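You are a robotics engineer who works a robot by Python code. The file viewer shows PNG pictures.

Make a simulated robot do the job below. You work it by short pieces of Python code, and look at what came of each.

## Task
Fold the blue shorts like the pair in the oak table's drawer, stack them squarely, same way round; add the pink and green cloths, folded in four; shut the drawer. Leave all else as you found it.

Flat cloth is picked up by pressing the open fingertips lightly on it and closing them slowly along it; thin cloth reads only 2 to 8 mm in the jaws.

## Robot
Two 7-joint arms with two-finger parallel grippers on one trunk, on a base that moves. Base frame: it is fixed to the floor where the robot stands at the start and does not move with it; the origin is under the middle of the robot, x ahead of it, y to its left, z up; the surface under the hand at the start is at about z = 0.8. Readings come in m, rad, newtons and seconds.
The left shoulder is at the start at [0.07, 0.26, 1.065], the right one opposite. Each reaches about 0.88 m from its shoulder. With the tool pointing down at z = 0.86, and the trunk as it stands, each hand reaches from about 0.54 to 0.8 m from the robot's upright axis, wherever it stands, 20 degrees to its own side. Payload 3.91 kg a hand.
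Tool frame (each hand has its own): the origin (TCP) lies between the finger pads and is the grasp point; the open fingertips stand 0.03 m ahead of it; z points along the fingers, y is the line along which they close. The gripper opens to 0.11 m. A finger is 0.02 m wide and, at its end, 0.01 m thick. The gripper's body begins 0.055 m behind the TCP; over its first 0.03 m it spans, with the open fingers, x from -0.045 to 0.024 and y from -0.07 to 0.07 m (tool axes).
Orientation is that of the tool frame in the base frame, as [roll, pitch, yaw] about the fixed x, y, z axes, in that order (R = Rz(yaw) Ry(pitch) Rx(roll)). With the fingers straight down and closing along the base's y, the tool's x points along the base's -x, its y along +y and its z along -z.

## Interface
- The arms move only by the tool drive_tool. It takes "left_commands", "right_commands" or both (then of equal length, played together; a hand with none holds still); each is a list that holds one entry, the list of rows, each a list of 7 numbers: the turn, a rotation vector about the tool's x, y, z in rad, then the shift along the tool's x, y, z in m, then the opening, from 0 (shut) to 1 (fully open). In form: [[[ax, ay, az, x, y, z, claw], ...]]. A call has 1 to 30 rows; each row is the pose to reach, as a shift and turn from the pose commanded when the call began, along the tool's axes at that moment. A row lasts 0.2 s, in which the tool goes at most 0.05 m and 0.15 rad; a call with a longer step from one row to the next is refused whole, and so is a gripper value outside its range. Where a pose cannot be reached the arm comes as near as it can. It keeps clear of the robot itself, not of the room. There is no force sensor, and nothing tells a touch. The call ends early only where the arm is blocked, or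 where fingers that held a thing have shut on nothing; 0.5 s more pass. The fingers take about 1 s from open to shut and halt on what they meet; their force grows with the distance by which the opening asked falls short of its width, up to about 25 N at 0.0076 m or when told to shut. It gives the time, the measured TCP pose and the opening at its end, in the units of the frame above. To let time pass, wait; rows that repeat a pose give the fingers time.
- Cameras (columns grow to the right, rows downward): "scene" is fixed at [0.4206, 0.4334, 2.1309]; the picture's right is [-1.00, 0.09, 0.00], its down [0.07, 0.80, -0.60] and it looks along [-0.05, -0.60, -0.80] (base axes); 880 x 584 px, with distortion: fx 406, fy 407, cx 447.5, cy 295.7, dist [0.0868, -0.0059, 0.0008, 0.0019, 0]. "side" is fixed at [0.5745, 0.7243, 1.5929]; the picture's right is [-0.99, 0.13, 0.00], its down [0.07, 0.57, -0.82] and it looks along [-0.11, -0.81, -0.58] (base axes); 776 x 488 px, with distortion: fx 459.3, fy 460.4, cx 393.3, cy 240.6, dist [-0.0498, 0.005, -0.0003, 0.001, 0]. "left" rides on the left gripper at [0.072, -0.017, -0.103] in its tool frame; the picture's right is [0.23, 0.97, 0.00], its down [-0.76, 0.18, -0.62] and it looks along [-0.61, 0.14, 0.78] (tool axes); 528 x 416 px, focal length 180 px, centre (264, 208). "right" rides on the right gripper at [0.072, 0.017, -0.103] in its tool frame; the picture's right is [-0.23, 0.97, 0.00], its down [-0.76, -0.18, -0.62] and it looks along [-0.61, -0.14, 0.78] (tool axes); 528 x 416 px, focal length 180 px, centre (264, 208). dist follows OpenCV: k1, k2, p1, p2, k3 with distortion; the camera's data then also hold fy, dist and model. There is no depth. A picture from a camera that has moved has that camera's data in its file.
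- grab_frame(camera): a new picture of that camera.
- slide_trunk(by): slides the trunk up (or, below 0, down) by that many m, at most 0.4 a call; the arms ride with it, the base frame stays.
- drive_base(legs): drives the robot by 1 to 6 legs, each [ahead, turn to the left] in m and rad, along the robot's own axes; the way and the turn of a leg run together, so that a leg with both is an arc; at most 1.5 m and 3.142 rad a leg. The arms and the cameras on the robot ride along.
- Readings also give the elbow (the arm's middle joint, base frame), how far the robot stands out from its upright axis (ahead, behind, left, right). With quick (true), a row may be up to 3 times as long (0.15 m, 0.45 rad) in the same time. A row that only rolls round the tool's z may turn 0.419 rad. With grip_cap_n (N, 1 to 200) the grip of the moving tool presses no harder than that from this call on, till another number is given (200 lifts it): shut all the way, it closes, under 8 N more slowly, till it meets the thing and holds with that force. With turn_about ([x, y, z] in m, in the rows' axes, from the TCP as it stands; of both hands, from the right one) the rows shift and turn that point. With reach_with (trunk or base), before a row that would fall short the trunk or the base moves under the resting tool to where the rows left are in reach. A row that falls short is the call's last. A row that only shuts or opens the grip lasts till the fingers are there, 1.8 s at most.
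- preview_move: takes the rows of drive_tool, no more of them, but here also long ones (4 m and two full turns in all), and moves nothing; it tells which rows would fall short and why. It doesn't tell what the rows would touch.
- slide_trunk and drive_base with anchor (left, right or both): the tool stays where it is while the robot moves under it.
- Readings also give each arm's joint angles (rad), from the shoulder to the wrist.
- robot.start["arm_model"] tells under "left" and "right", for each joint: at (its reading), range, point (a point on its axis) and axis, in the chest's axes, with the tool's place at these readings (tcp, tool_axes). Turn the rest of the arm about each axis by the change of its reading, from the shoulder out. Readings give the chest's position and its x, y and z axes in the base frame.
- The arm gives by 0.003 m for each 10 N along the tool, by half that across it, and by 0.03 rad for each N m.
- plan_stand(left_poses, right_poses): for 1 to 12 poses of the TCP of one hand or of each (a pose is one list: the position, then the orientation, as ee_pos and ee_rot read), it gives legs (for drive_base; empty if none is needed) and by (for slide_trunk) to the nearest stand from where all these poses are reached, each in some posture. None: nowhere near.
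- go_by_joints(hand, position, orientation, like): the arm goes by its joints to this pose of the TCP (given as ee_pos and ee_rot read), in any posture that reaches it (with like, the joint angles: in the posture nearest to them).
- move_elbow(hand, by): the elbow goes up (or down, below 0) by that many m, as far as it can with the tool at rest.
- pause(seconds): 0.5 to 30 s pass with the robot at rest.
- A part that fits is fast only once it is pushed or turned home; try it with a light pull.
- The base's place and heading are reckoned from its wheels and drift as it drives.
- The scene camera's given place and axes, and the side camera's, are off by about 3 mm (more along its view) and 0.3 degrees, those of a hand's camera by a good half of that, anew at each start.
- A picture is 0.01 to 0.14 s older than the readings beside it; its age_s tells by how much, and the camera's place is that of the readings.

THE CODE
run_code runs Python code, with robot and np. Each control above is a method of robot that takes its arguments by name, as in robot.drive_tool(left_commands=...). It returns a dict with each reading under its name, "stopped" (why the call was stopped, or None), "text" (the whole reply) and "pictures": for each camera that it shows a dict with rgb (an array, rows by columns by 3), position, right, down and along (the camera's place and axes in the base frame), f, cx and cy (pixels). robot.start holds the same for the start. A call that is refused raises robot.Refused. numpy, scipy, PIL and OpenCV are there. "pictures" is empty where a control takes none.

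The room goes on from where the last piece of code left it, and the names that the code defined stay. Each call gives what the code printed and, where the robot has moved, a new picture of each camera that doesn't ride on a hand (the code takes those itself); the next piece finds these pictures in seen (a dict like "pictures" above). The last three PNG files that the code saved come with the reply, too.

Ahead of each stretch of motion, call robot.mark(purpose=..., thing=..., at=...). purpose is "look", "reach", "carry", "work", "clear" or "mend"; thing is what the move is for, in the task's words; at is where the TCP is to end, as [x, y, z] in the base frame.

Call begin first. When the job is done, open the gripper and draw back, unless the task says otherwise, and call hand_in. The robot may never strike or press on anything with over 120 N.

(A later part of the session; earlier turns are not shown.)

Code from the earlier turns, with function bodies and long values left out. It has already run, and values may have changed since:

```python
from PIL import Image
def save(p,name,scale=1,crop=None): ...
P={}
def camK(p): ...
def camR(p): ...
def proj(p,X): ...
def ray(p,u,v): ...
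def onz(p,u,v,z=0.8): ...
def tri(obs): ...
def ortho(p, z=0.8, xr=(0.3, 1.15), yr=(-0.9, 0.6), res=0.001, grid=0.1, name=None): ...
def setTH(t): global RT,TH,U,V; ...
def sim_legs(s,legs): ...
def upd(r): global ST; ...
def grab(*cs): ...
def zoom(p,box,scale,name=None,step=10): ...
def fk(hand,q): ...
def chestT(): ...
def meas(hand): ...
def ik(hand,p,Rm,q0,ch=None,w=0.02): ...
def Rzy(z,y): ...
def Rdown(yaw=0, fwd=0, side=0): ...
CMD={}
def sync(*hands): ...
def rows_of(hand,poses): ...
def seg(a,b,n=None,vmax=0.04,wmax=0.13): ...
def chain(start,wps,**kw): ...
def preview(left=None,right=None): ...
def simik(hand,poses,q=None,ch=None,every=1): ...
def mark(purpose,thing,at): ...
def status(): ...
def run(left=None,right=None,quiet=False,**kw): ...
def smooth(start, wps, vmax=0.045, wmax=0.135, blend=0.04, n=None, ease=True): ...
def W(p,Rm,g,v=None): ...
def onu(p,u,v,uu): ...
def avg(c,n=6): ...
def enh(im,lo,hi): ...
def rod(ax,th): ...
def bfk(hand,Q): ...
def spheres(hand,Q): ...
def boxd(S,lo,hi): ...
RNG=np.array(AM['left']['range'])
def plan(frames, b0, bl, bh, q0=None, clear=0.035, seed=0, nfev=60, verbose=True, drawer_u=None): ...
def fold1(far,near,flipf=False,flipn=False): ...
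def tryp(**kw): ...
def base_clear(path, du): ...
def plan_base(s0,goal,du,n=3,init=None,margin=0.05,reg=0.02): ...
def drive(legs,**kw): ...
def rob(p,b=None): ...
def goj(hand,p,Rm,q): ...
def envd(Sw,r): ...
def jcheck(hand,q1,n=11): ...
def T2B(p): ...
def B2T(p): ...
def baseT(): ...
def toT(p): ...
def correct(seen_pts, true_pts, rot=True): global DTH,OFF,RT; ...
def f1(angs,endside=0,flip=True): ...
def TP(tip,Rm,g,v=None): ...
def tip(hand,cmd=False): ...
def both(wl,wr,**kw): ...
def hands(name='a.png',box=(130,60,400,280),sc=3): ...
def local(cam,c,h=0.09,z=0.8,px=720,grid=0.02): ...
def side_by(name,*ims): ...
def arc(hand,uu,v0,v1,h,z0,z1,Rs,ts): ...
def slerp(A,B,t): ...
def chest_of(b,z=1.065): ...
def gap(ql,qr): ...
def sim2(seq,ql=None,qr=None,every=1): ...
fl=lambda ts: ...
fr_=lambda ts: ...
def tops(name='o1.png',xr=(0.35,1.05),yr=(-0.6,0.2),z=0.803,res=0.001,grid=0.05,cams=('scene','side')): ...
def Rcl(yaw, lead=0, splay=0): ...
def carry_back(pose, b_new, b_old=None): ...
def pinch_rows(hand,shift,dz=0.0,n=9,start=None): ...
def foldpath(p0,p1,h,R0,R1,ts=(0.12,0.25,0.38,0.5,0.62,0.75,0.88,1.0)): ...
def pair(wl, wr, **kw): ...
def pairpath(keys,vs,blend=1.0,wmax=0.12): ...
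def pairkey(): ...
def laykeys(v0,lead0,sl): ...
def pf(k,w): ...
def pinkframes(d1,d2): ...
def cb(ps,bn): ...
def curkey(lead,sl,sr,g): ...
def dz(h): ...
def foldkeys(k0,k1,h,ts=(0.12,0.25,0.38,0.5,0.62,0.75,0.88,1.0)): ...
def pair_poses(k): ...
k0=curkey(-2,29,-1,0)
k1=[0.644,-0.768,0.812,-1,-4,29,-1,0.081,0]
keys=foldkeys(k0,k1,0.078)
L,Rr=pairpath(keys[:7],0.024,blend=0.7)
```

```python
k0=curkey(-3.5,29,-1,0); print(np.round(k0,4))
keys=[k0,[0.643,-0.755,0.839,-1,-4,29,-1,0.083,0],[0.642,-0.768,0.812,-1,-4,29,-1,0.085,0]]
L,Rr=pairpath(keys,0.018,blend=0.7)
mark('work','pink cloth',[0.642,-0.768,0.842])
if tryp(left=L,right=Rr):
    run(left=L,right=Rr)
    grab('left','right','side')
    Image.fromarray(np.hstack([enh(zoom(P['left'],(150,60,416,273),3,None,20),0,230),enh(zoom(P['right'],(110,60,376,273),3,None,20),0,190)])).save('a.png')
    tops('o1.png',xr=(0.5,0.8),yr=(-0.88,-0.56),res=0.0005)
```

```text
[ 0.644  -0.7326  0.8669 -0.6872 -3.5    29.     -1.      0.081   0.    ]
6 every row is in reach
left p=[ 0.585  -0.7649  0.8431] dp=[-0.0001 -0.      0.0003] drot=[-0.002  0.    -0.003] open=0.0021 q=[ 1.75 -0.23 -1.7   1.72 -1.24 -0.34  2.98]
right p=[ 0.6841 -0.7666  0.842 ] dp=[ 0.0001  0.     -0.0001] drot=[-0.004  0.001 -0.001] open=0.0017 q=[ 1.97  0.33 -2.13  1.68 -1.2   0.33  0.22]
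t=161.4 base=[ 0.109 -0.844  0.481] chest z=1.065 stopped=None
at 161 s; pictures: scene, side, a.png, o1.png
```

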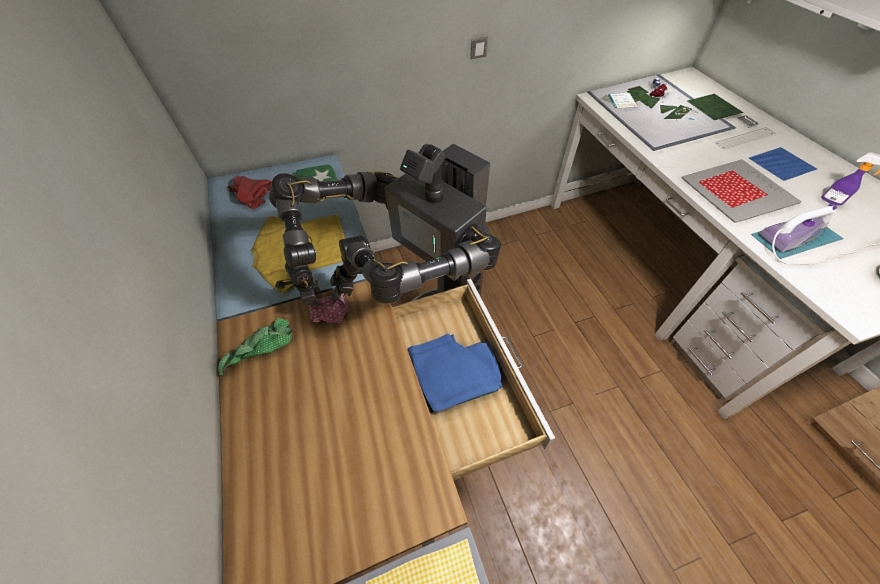

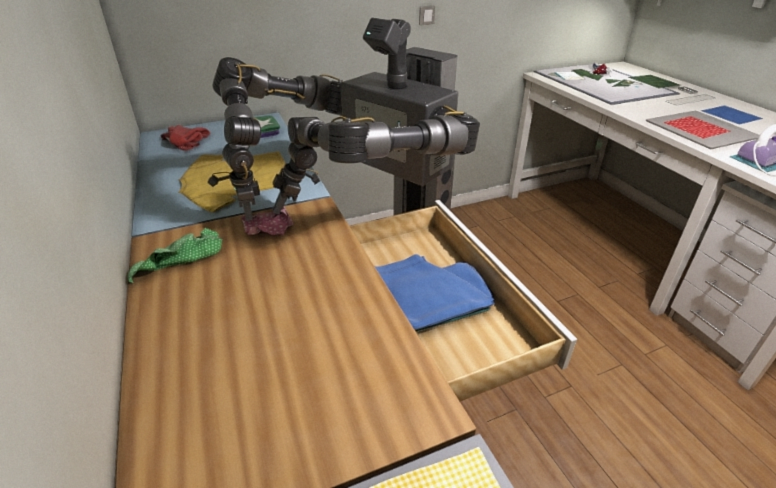

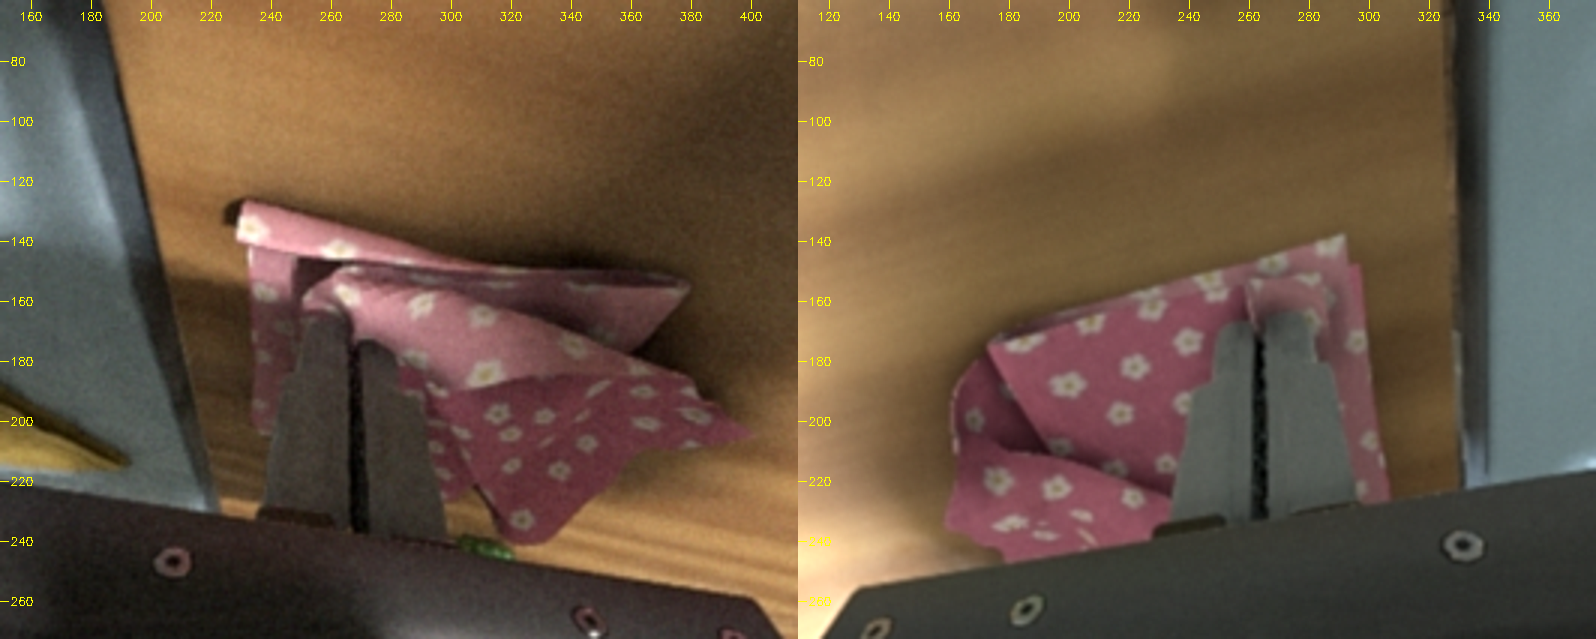

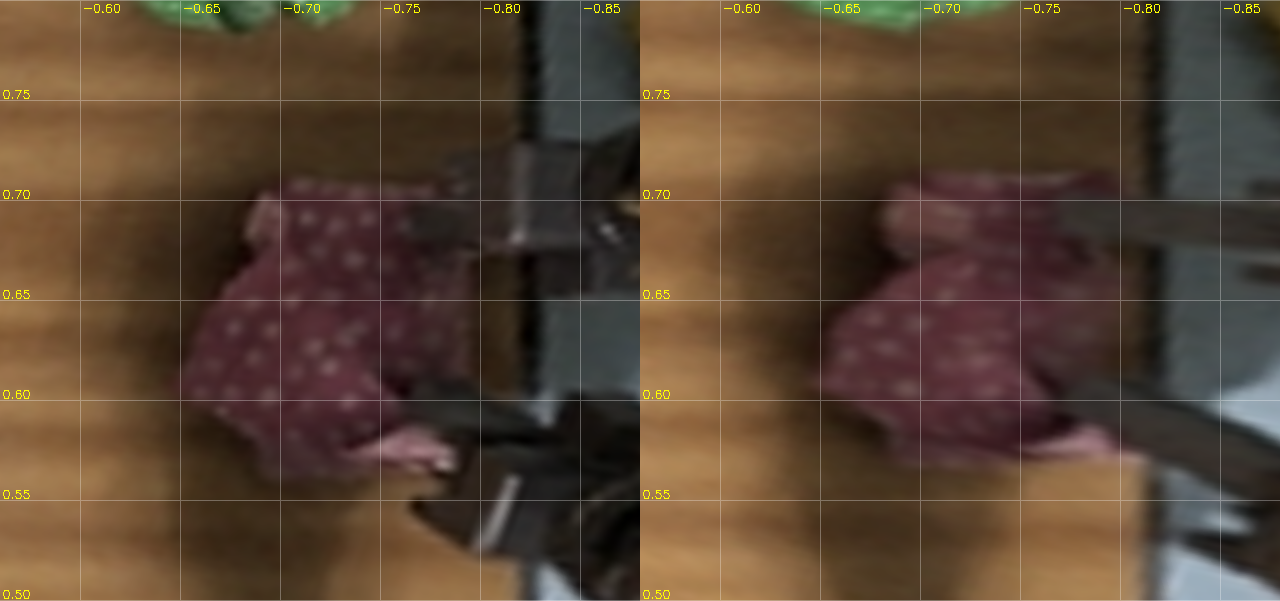

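```python
tl=CMD['left'][0]+0.03*CMD['left'][1][:,2]; tr=CMD['right'][0]+0.03*CMD['right'][1][:,2]; Rl=CMD['left'][1]; Rr_=CMD['right'][1]
print(tl,tr)
l1=[TP(tl+[0,-0.004*i**1.2,0.0008*i],Rl,min(0.3,0.07*i)) for i in range(1,6)]
r1=[TP(tr+[0,-0.004*i**1.2,0.0008*i],Rr_,min(0.3,0.07*i)) for i in range(1,6)]
wl=[TP(tl+[0,-0.04,0.02],Rl,0.3,0.02),TP([0.60,-0.78,0.875],Rdown(5,24,-2),0.3,0.03),TP([0.603,-0.68,0.875],Rdown(15,15,0),0.28,0.035),TP([0.606,-0.655,0.85],Rdown(17,12,0),0.27,0.025)]
wr=[TP(tr+[0,-0.04,0.02],Rr_,0.3,0.02),TP([0.71,-0.83,0.88],Rdown(180,-5,3),0.3,0.03),TP([0.82,-0.86,0.93],Rdown(180,-15,0),0.3,0.035)]
a=smooth(l1[-1],wl,blend=0.03); b_=smooth(r1[-1],wr,blend=0.03); n=max(len(a),len(b_))
L=l1+smooth(l1[-1],wl,n=n,blend=0.03); Rr=r1+smooth(r1[-1],wr,n=n,blend=0.03)
print(len(L))
if tryp(left=L,right=Rr):
    mark('mend','pink cloth',[0.60,-0.655,0.88])
    run(left=L,right=Rr)
    grab('left','right','side')
    Image.fromarray(np.hstack([zoom(P['left'],(64,20,464,330),2,None,40),zoom(P['right'],(0,0,400,310),2,None,40)])).save('a.png')
    tops('o1.png',xr=(0.5,0.8),yr=(-0.88,-0.56),res=0.0005)
```

```text
[ 0.5995 -0.7673  0.8166] [ 0.6845 -0.7687  0.8122]
14
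14 left hand would fall short: row 9, 10, 11 (row 9: joint 5, 7 at its end (1 is at the shoulder); short by 0.025 m and 0.087 rad; another posture of the arm reaches the last pose; with reach_with the robot looks for a place from which the rows are in reach)
at 161 s; pictures: scene, side
```

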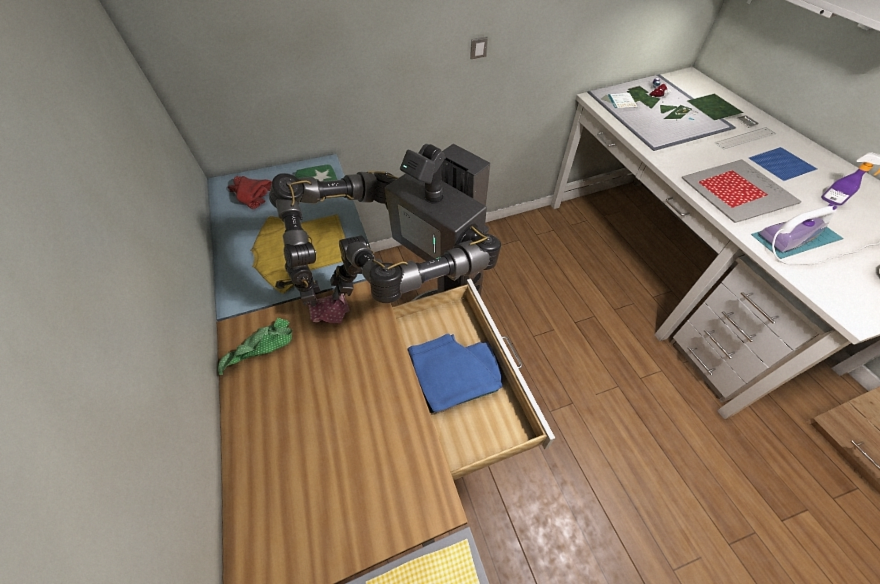

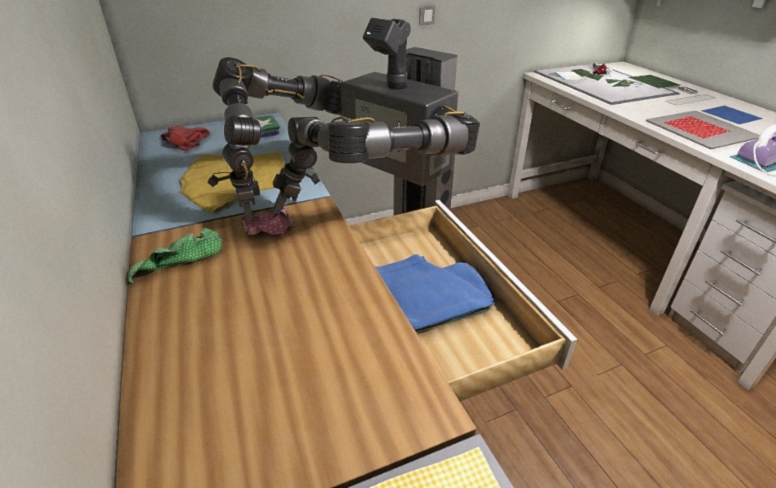

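```python
wl=[TP(tl+[0,-0.04,0.02],Rl,0.3,0.02),TP([0.56,-0.79,0.865],Rdown(-3,32,-2),0.3,0.035),TP([0.46,-0.70,0.885],Rdown(-5,35,0),0.35,0.04),TP([0.455,-0.66,0.885],Rdown(-5,35,0),0.35,0.015)]
wr=[TP(tr+[0,-0.04,0.02],Rr_,0.3,0.02),TP([0.685,-0.79,0.875],Rdown(183,0,3),0.3,0.03),TP([0.645,-0.69,0.875],Rdown(193,3,0),0.28,0.03),TP([0.612,-0.655,0.85],Rdown(197,5,0),0.27,0.025)]
a=smooth(l1[-1],wl,blend=0.03); b_=smooth(r1[-1],wr,blend=0.03); n=max(len(a),len(b_))
L=l1+smooth(l1[-1],wl,n=n,blend=0.03); Rr=r1+smooth(r1[-1],wr,n=n,blend=0.03)
print(len(L))
ok=tryp(left=L,right=Rr)
# also the following corner carry
nx=smooth(Rr[-1],[TP([0.61,-0.655,0.801],Rdown(197,5,0),0.27),TP([0.645,-0.71,0.86],Rdown(210,3,0),0),TP([0.69,-0.78,0.815],Rdown(225,0,0),0)],blend=0.02)
print(tryp(left=L+[L[-1]]*len(nx),right=Rr+nx))
if ok:
    mark('mend','pink cloth',[0.612,-0.655,0.88])
    run(left=L,right=Rr)
    grab('left','right','side')
    Image.fromarray(np.hstack([zoom(P['left'],(64,20,464,330),2,None,40),zoom(P['right'],(64,20,464,330),2,None,40)])).save('a.png')
    tops('o1.png',xr=(0.5,0.8),yr=(-0.88,-0.56),res=0.0005)
    side_by('b.png',local('left',(0.64,-0.72),h=0.11,z=0.803),local('right',(0.64,-0.72),h=0.11,z=0.803))
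```

```text
15
15 left hand would fall short: row 8, 9, 10, 11, 12, 13, 14, 15 (row 8: joint 5, 7 at its end (1 is at the shoulder); short by 0.032 m and 0.035 rad; another posture of the arm reaches the last pose; with reach_with the robot looks for a place from which the rows are in reach)
21 left hand would fall short: row 8, 9, 10, 11, 12, 13, 14, 15, 16, 17, 18, 19, 20, 21 (row 8: joint 5, 7 at its end (1 is at the shoulder); short by 0.032 m and 0.035 rad; another posture of the arm reaches the last pose; with reach_with the robot looks for a place from which the rows are in reach)
False
at 161 s; pictures: scene, side
```

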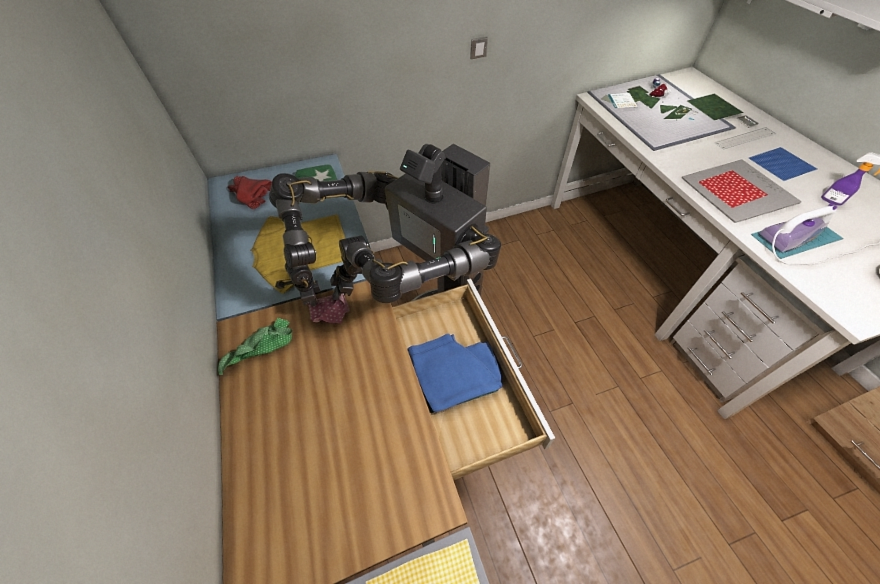

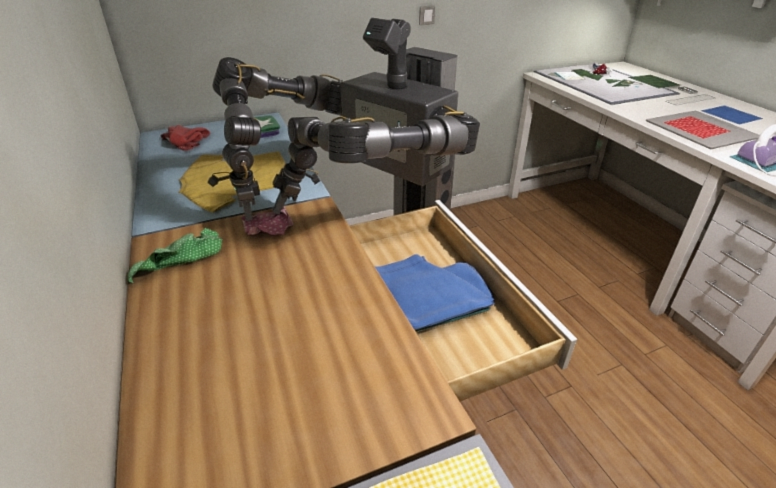

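```python
print(RNG)
for name,wl in {
 'a':[TP(tl+[0,-0.035,0.018],Rl,0.3,0.02),TP([0.595,-0.78,0.865],Rdown(-6,29,-2),0.3,0.035),TP([0.575,-0.62,0.88],Rdown(-6,29,0),0.35,0.045),TP([0.56,-0.47,0.88],Rdown(-3,25,0),0.35,0.045)],
 'b':[TP(tl+[0,-0.035,0.018],Rl,0.3,0.02),TP([0.59,-0.78,0.865],Rdown(-10,29,-2),0.3,0.035),TP([0.53,-0.66,0.88],Rdown(-15,29,0),0.35,0.045),TP([0.47,-0.56,0.88],Rdown(-15,25,0),0.35,0.045)],
 }.items():
    a=smooth(l1[-1],wl,blend=0.03); b_=smooth(r1[-1],wr,blend=0.03); n=max(len(a),len(b_))
    L=l1+smooth(l1[-1],wl,n=n,blend=0.03); Rr=r1+smooth(r1[-1],wr,n=n,blend=0.03)
    print(name,len(L),tryp(left=L,right=Rr),tryp(left=L+[L[-1]]*len(nx),right=Rr+nx))
    print(np.round([np.r_[l[0][:2],r[0][:2]] for l,r in zip(L,Rr)][4:],3))
```

```text
[[-1.1519  2.9671]
 [-0.4014  2.5656]
 [-2.5656  2.5656]
 [ 0.0349  2.5133]
 [-1.4661  1.4661]
 [-2.0071  2.0071]
 [-3.002   3.002 ]]
16 every row is in reach
22 every row is in reach
a 16 True True
[[ 0.585 -0.793  0.684 -0.794]
 [ 0.585 -0.795  0.684 -0.797]
 [ 0.583 -0.792  0.684 -0.804]
 [ 0.579 -0.767  0.685 -0.796]
 [ 0.574 -0.727  0.682 -0.782]
 [ 0.569 -0.686  0.673 -0.758]
 [ 0.564 -0.646  0.663 -0.733]
 [ 0.559 -0.605  0.654 -0.708]
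 [ 0.556 -0.564  0.643 -0.687]
 [ 0.552 -0.523  0.631 -0.672]
 [ 0.548 -0.482  0.618 -0.658]
 [ 0.547 -0.469  0.615 -0.654]]
15 every row is in reach
21 every row is in reach
b 15 True True
[[ 0.585 -0.793  0.684 -0.794]
 [ 0.585 -0.795  0.684 -0.798]
 [ 0.582 -0.793  0.684 -0.803]
 [ 0.574 -0.772  0.685 -0.793]
 [ 0.557 -0.739  0.679 -0.772]
 [ 0.54  -0.704  0.668 -0.745]
 [ 0.522 -0.668  0.658 -0.718]
 [ 0.503 -0.634  0.647 -0.692]
 [ 0.483 -0.6    0.633 -0.675]
 [ 0.464 -0.567  0.619 -0.66 ]
 [ 0.458 -0.557  0.615 -0.654]]
at 161 s; pictures: scene, side
```

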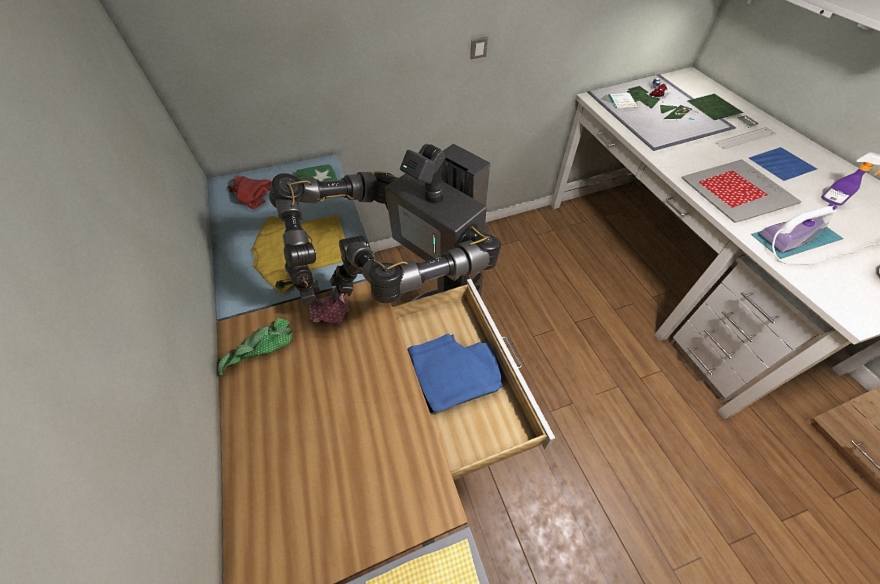

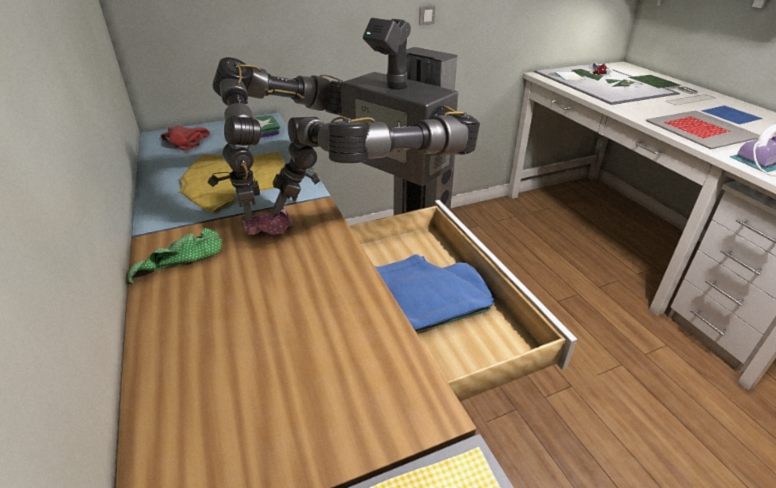

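```python
mark('mend','pink cloth',[0.615,-0.654,0.88])
run(left=L,right=Rr)
grab('left','right','side')
Image.fromarray(np.hstack([zoom(P['left'],(64,20,464,330),2,None,40),zoom(P['right'],(64,20,464,330),2,None,40)])).save('a.png')
tops('o1.png',xr=(0.5,0.8),yr=(-0.88,-0.56),res=0.0005)
side_by('b.png',local('left',(0.64,-0.72),h=0.11,z=0.803),local('right',(0.64,-0.72),h=0.11,z=0.803))
```

```text
left p=[ 0.4573 -0.5562  0.9064] dp=[-0.0005  0.0005 -0.0008] drot=[ 0.  0. -0.] open=0.0380 q=[ 1.91  0.45 -1.65  2.34 -1.23 -0.13  2.74]
right p=[ 0.6145 -0.6537  0.8799] dp=[-0.      0.0006  0.    ] drot=[ 0.002 -0.002 -0.002] open=0.0312 q=[ 1.99  0.09 -2.03  1.52 -1.16  0.52  0.04]
t=165.1 base=[ 0.109 -0.844  0.481] chest z=1.065 stopped=None
at 165 s; pictures: scene, side, a.png, o1.png, b.png
```

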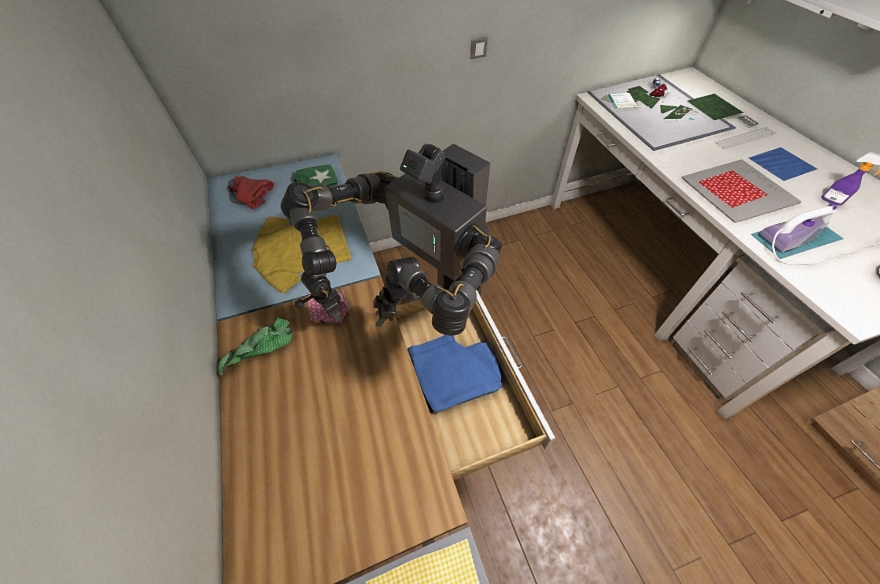

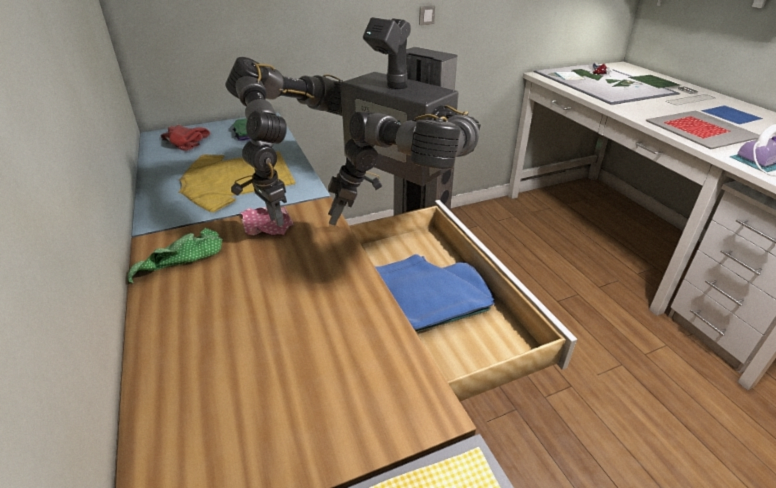

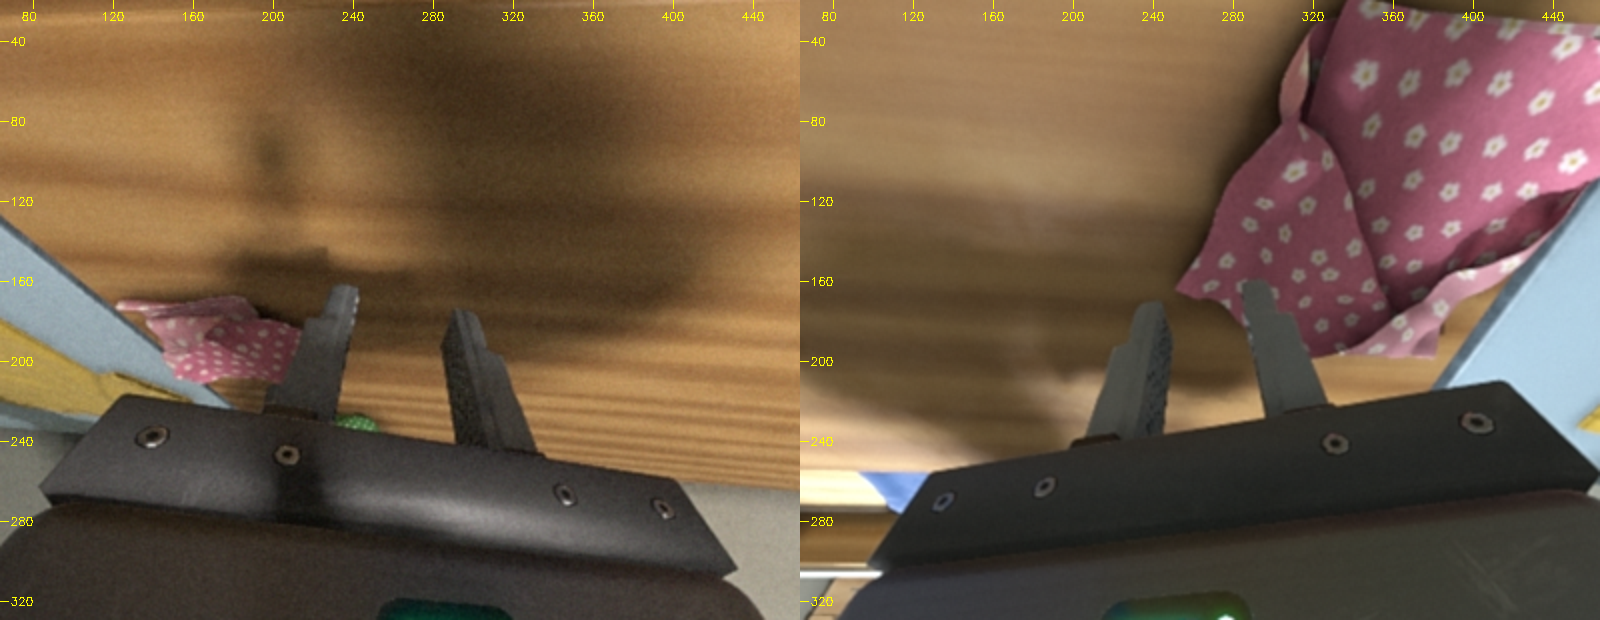

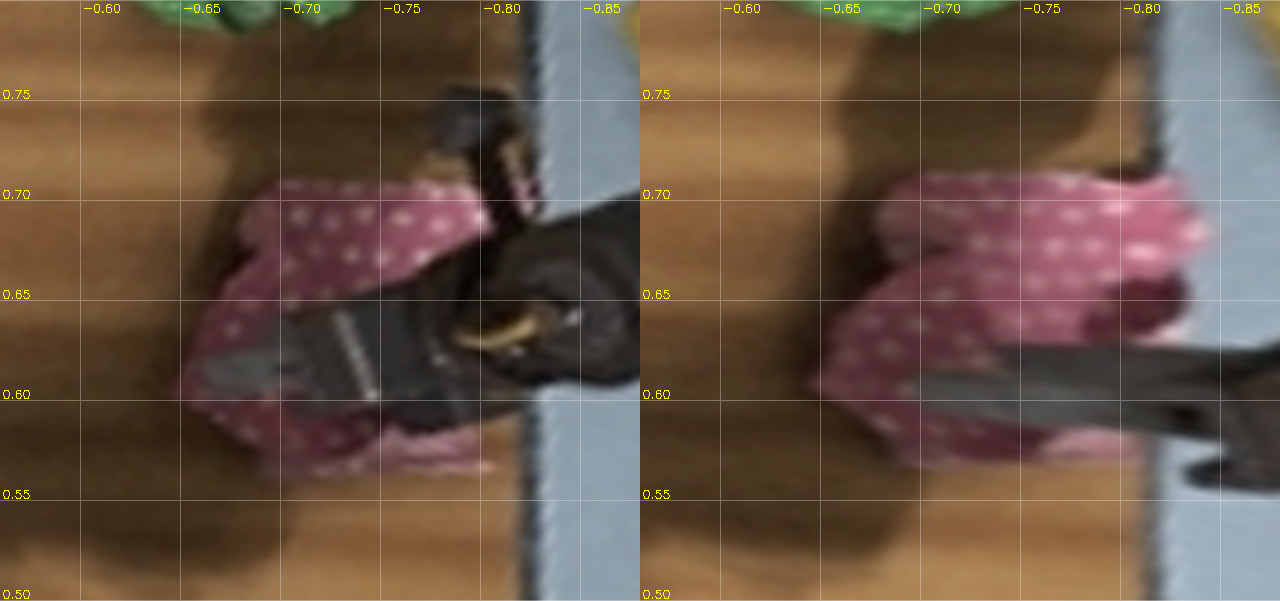

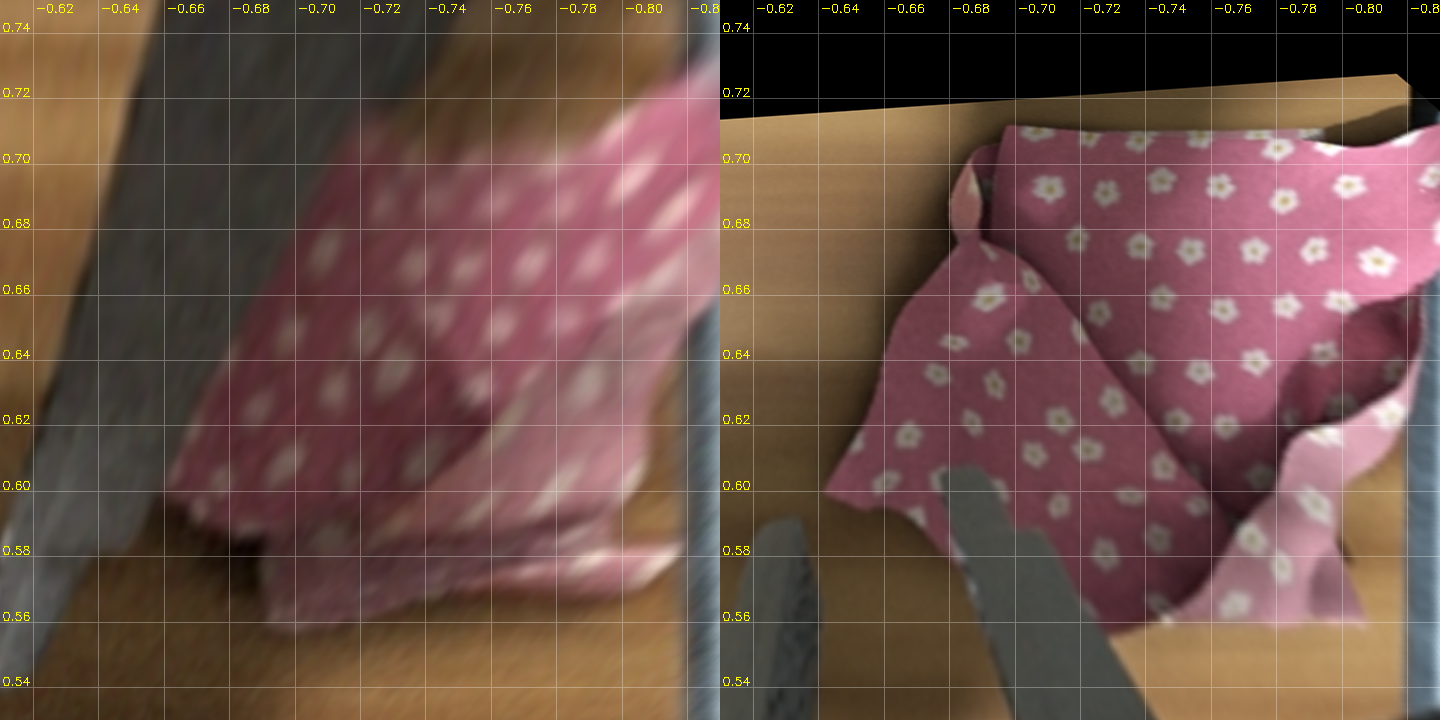

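```python
Rp=Rdown(199,3,4); d=np.array([np.cos(np.radians(-71)),np.sin(np.radians(-71)),0])
c=np.array([0.6025,-0.644,0])+d*0.0125
a=smooth(CMD['right'],[TP([c[0],c[1],0.815],Rp,0.28,0.02),TP([c[0],c[1],0.8012],Rp,0.28,0.008)],blend=0.015)
a+=pinch_rows('right',d*0.44*0.031,n=7,start=a[-1])
mark('mend','pink cloth',a[-1][0])
if tryp(right=a):
    run(right=a); print(tip('right'),dz('right'))
    grab('right'); Image.fromarray(zoom(P['right'],(130,40,460,270),3,None,20)).save('a.png')
```

```text
13 every row is in reach
left p=[ 0.4576 -0.5565  0.9065] dp=[-0.0001  0.0002 -0.0007] drot=[ 0.  0. -0.] open=0.0380 q=[ 1.91  0.45 -1.65  2.34 -1.23 -0.13  2.74]
right p=[ 0.6124 -0.6663  0.8316] dp=[ 0.0006 -0.      0.0005] drot=[-0.002  0.001  0.003] open=0.0000 q=[ 1.93  0.06 -2.08  1.56 -1.16  0.42  0.04]
t=167.8 base=[ 0.109 -0.844  0.481] chest z=1.065 stopped=None
[ 0.6116 -0.6688  0.8017] 0.00051409229803423
at 168 s; pictures: scene, side, a.png
```

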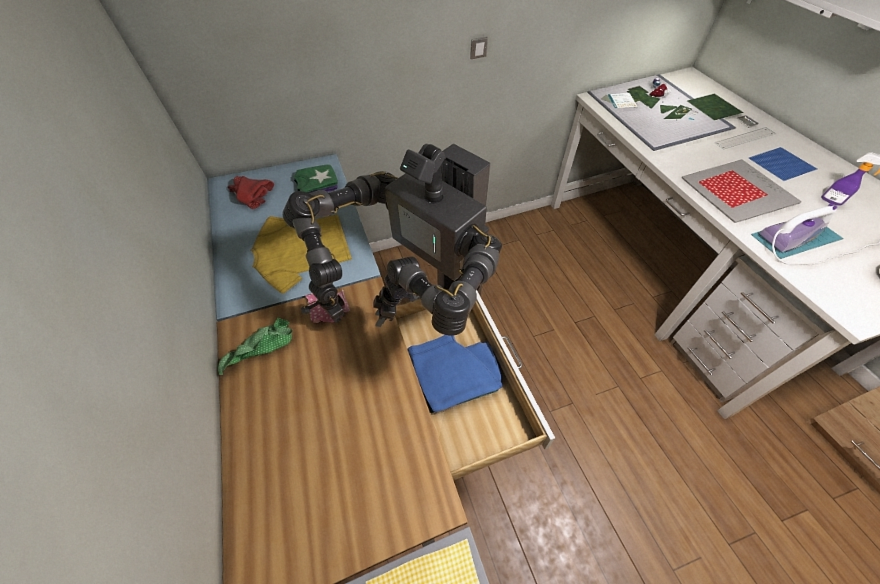

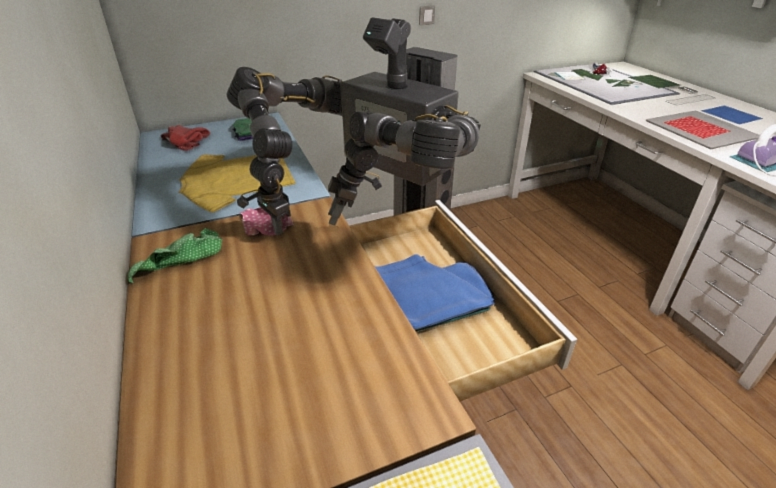

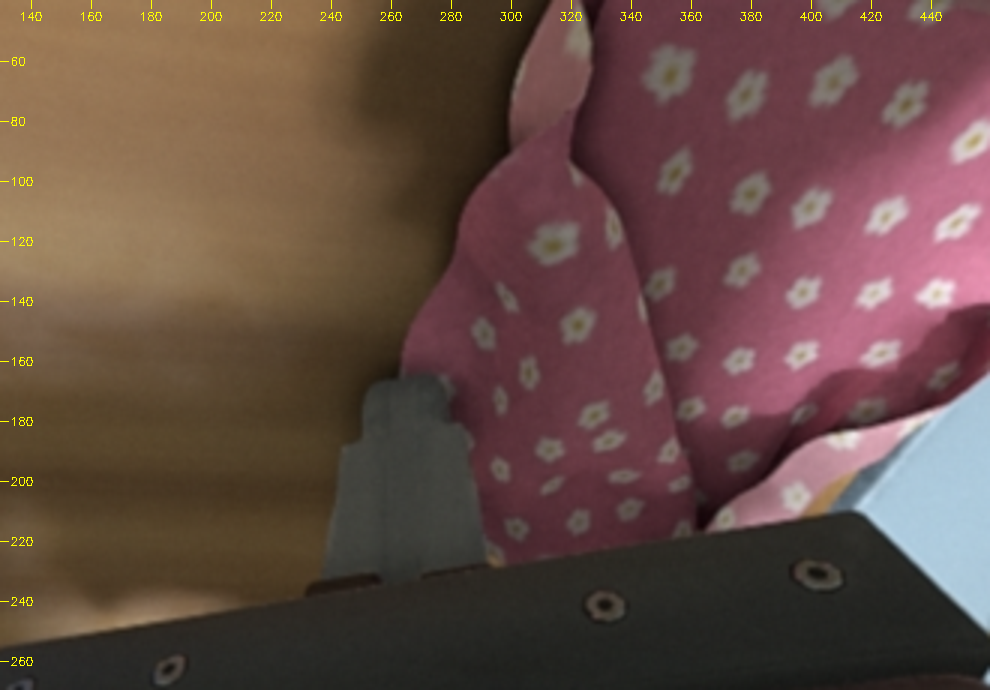

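```python
t0=tip('right'); Rp2=Rdown(199,3,0)
a=smooth(CMD['right'],[TP([t0[0],t0[1],0.812],Rp,0.03,0.012),TP([t0[0]-0.003,t0[1]+0.008,0.83],Rp2,0.33,0.012)],blend=0.015)
a+=[a[-1]]
mark('mend','pink cloth',a[-1][0])
if tryp(right=a):
    run(right=a); print(tip('right'),dz('right'))
    grab('right','side','scene'); Image.fromarray(zoom(P['right'],(130,40,460,270),3,None,20)).save('a.png')
    side_by('b.png',local('side',(0.62,-0.68),h=0.07,z=0.803),local('right',(0.62,-0.68),h=0.07,z=0.803))
```

```text
5 every row is in reach
left p=[ 0.4575 -0.5564  0.9065] dp=[-0.0002  0.0003 -0.0007] drot=[ 0.  0. -0.] open=0.0380 q=[ 1.91  0.45 -1.65  2.34 -1.23 -0.13  2.74]
right p=[ 0.61   -0.6595  0.8604] dp=[-0.0001  0.0008  0.0004] drot=[-0.004  0.    -0.001] open=0.0369 q=[ 1.96  0.1  -2.03  1.58 -1.15  0.44  0.05]
t=168.9 base=[ 0.109 -0.844  0.481] chest z=1.065 stopped=None
[ 0.6085 -0.6601  0.8304] 0.00044111395736290415
at 169 s; pictures: scene, side, a.png, b.png
```

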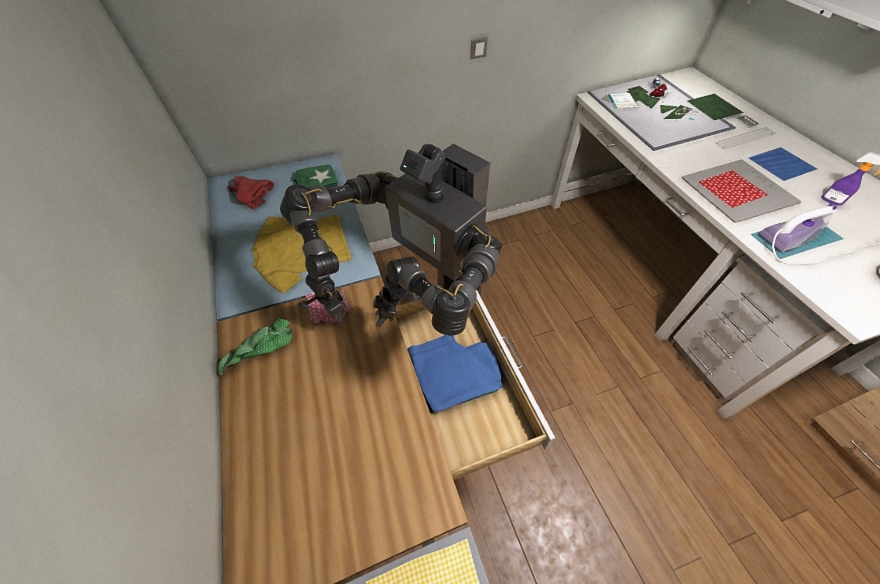

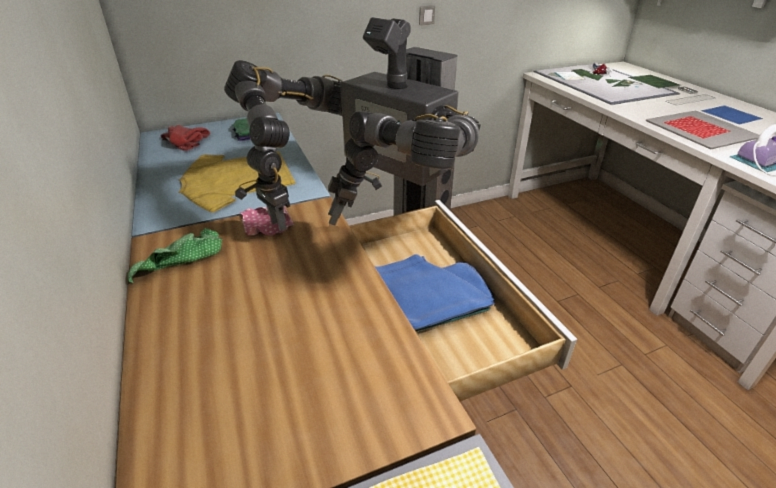

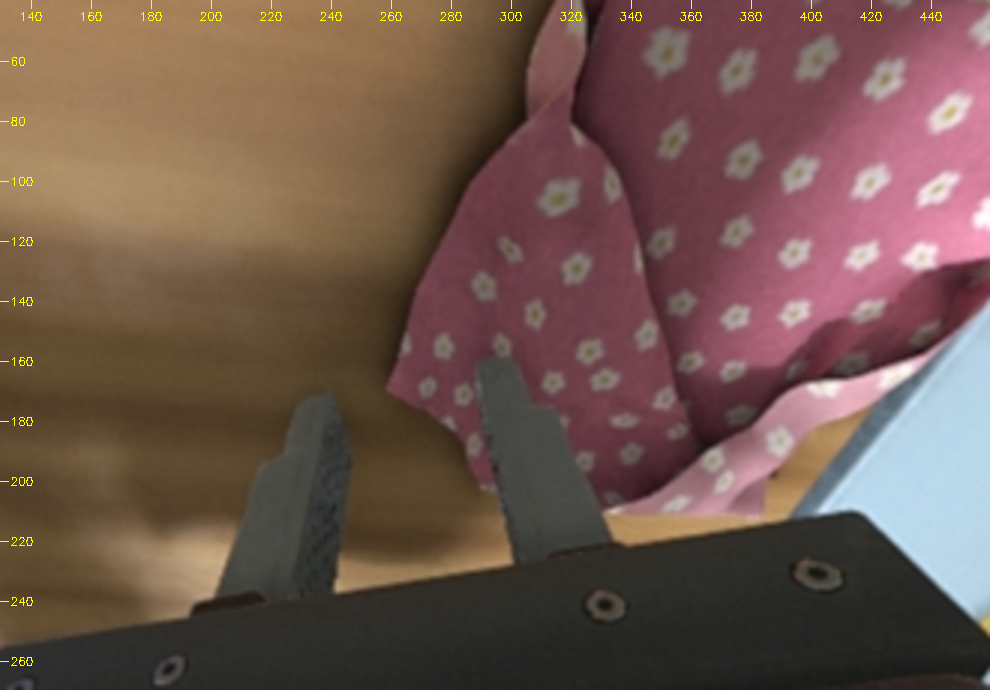

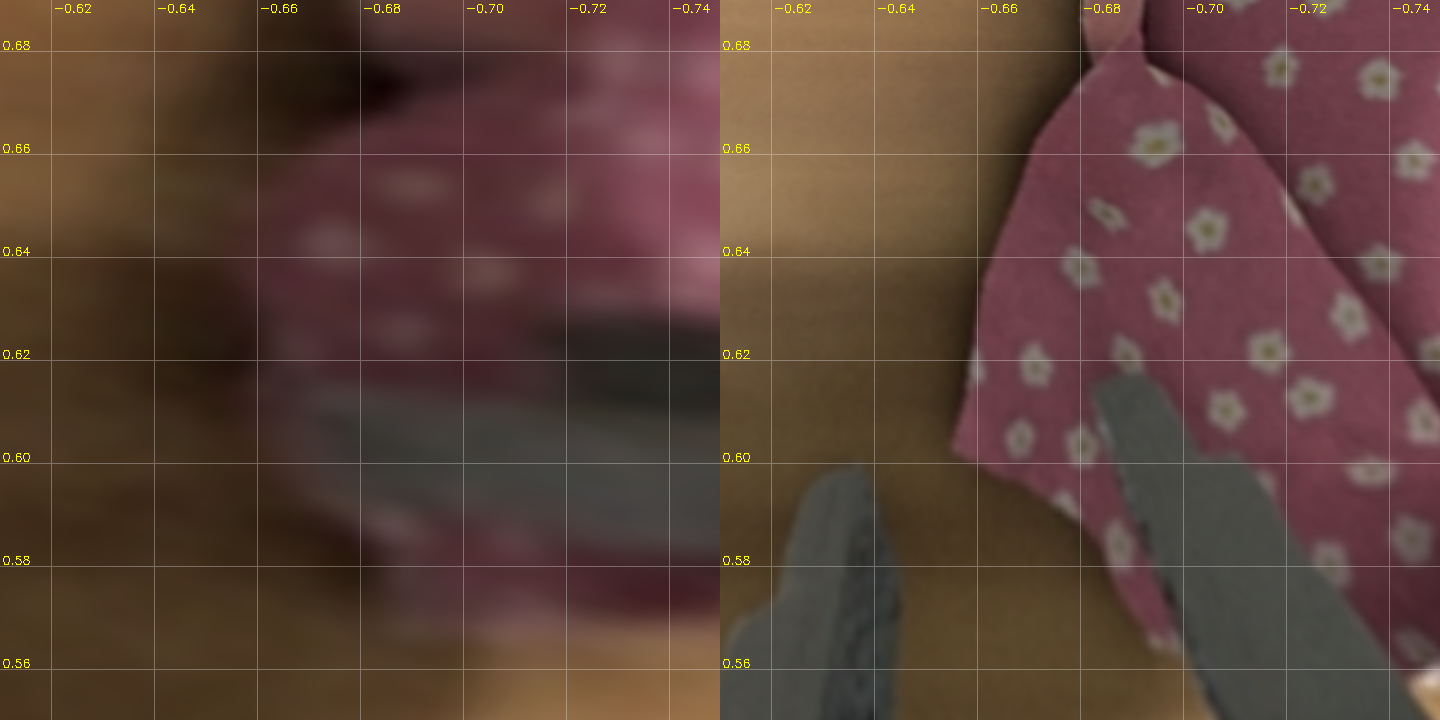

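```python
Rp=Rdown(196,2,2); d=np.array([np.cos(np.radians(-74)),np.sin(np.radians(-74)),0])
c=np.array([0.603,-0.655,0])+d*0.012
a=smooth(CMD['right'],[TP([c[0],c[1],0.812],Rp,0.28,0.02),TP([c[0],c[1],0.8003],Rp,0.28,0.008)],blend=0.015)
mark('mend','pink cloth',a[-1][0])
if tryp(right=a):
    run(right=a); print(tip('right'),dz('right'))
    grab('right','side'); Image.fromarray(np.hstack([zoom(P['right'],(200,110,340,230),6,None,20),zoom(P['side'],(250,200,310,248),15,None,20)])).save('a.png')
```

```text
4 every row is in reach
left p=[ 0.4575 -0.5567  0.9065] dp=[-0.0003  0.     -0.0007] drot=[ 0.001 -0.     0.   ] open=0.0380 q=[ 1.91  0.45 -1.65  2.34 -1.23 -0.13  2.74]
right p=[ 0.6076 -0.6647  0.8314] dp=[0.0005 0.0005 0.0011] drot=[-0.004 -0.003 -0.003] open=0.0308 q=[ 1.93  0.08 -2.06  1.6  -1.14  0.38  0.13]
t=170.2 base=[ 0.109 -0.844  0.481] chest z=1.065 stopped=None
[ 0.6069 -0.6662  0.8014] 0.0011365392461026858
at 170 s; pictures: scene, side, a.png
```

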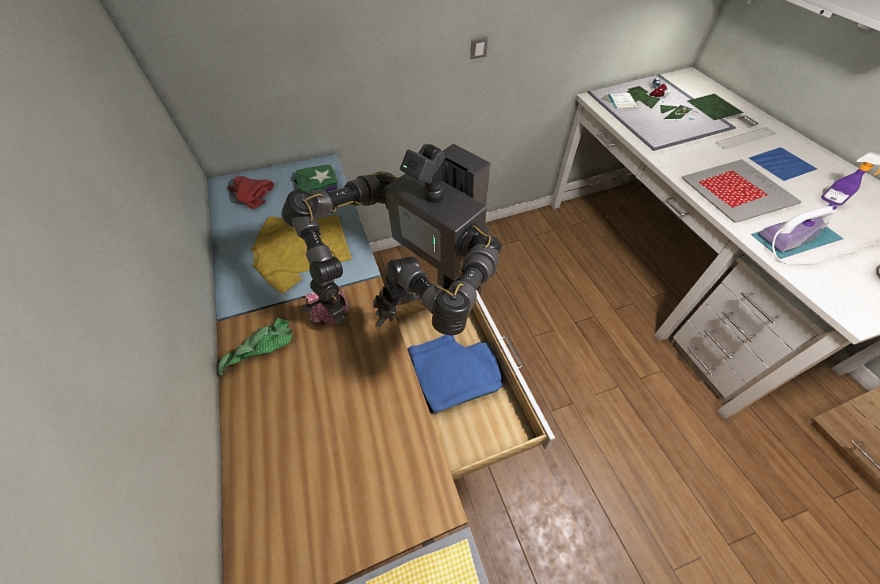

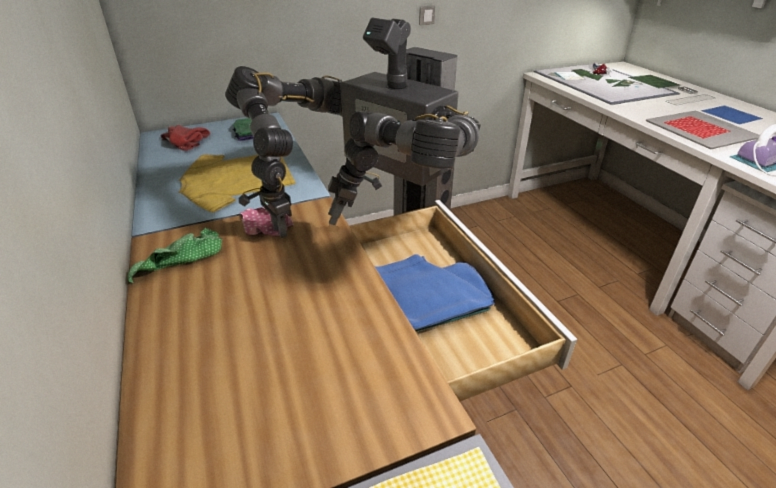

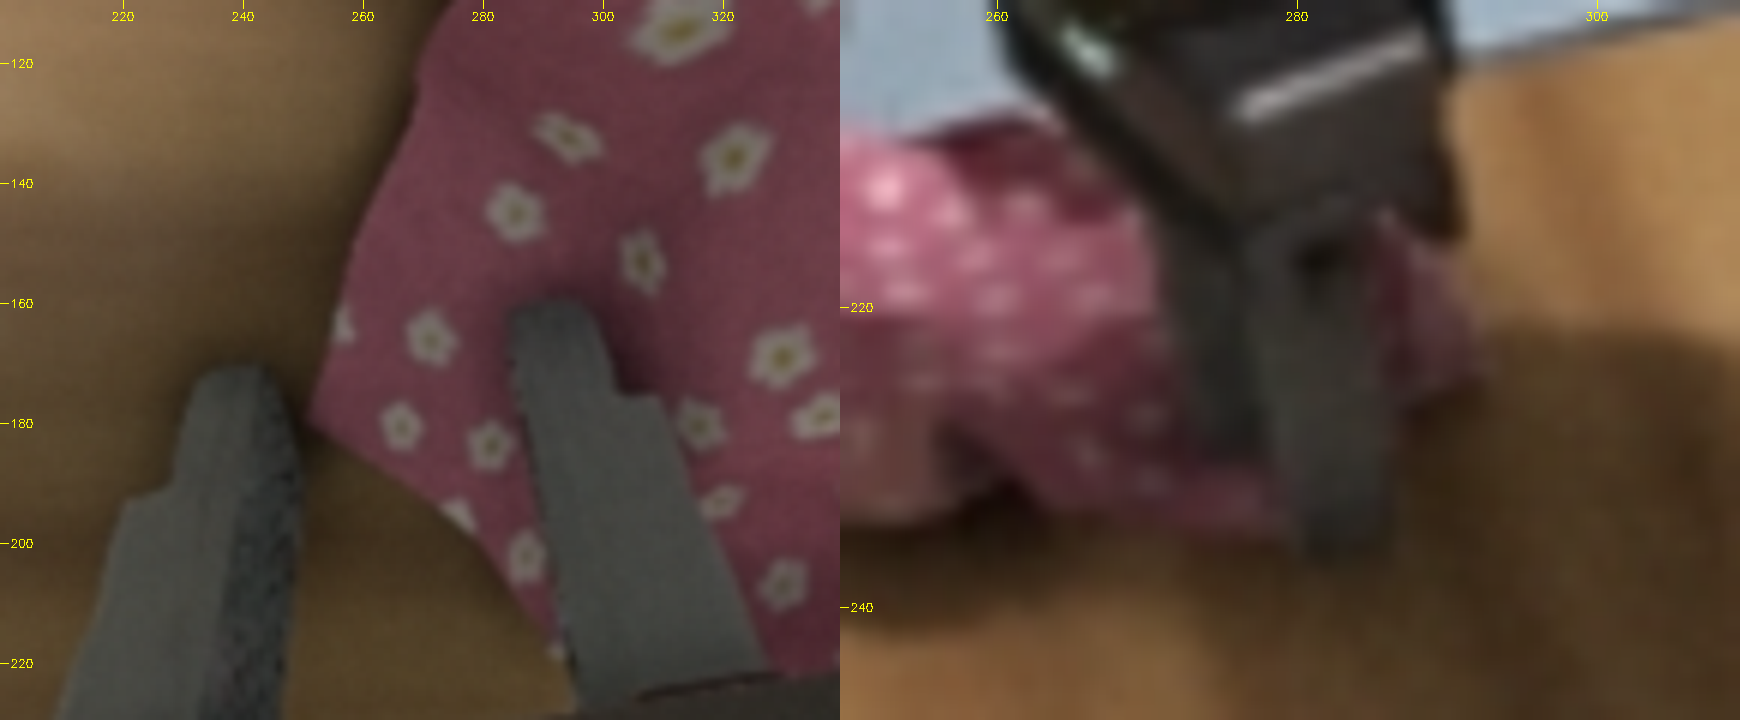

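```python
a=pinch_rows('right',d*0.1*0.031,dz=-0.0012,n=7)
if tryp(right=a):
    run(right=a); print(tip('right'),dz('right'))
    grab('right','side'); Image.fromarray(np.hstack([zoom(P['right'],(200,110,340,230),6,None,20),zoom(P['side'],(250,200,310,248),15,None,20)])).save('a.png')
```

```text
8 every row is in reach
left p=[ 0.4573 -0.5564  0.9066] dp=[-0.0004  0.0003 -0.0006] drot=[ 0.001 -0.     0.   ] open=0.0380 q=[ 1.91  0.45 -1.65  2.34 -1.23 -0.13  2.74]
right p=[ 0.6078 -0.6679  0.8312] dp=[-0.      0.0003  0.0021] drot=[-0.004 -0.006 -0.003] open=0.0017 q=[ 1.93  0.09 -2.06  1.62 -1.14  0.37  0.14]
t=178.0 base=[ 0.109 -0.844  0.481] chest z=1.065 stopped=None
[ 0.6073 -0.6693  0.8012] 0.0021365392461026866
at 178 s; pictures: scene, side, a.png
```

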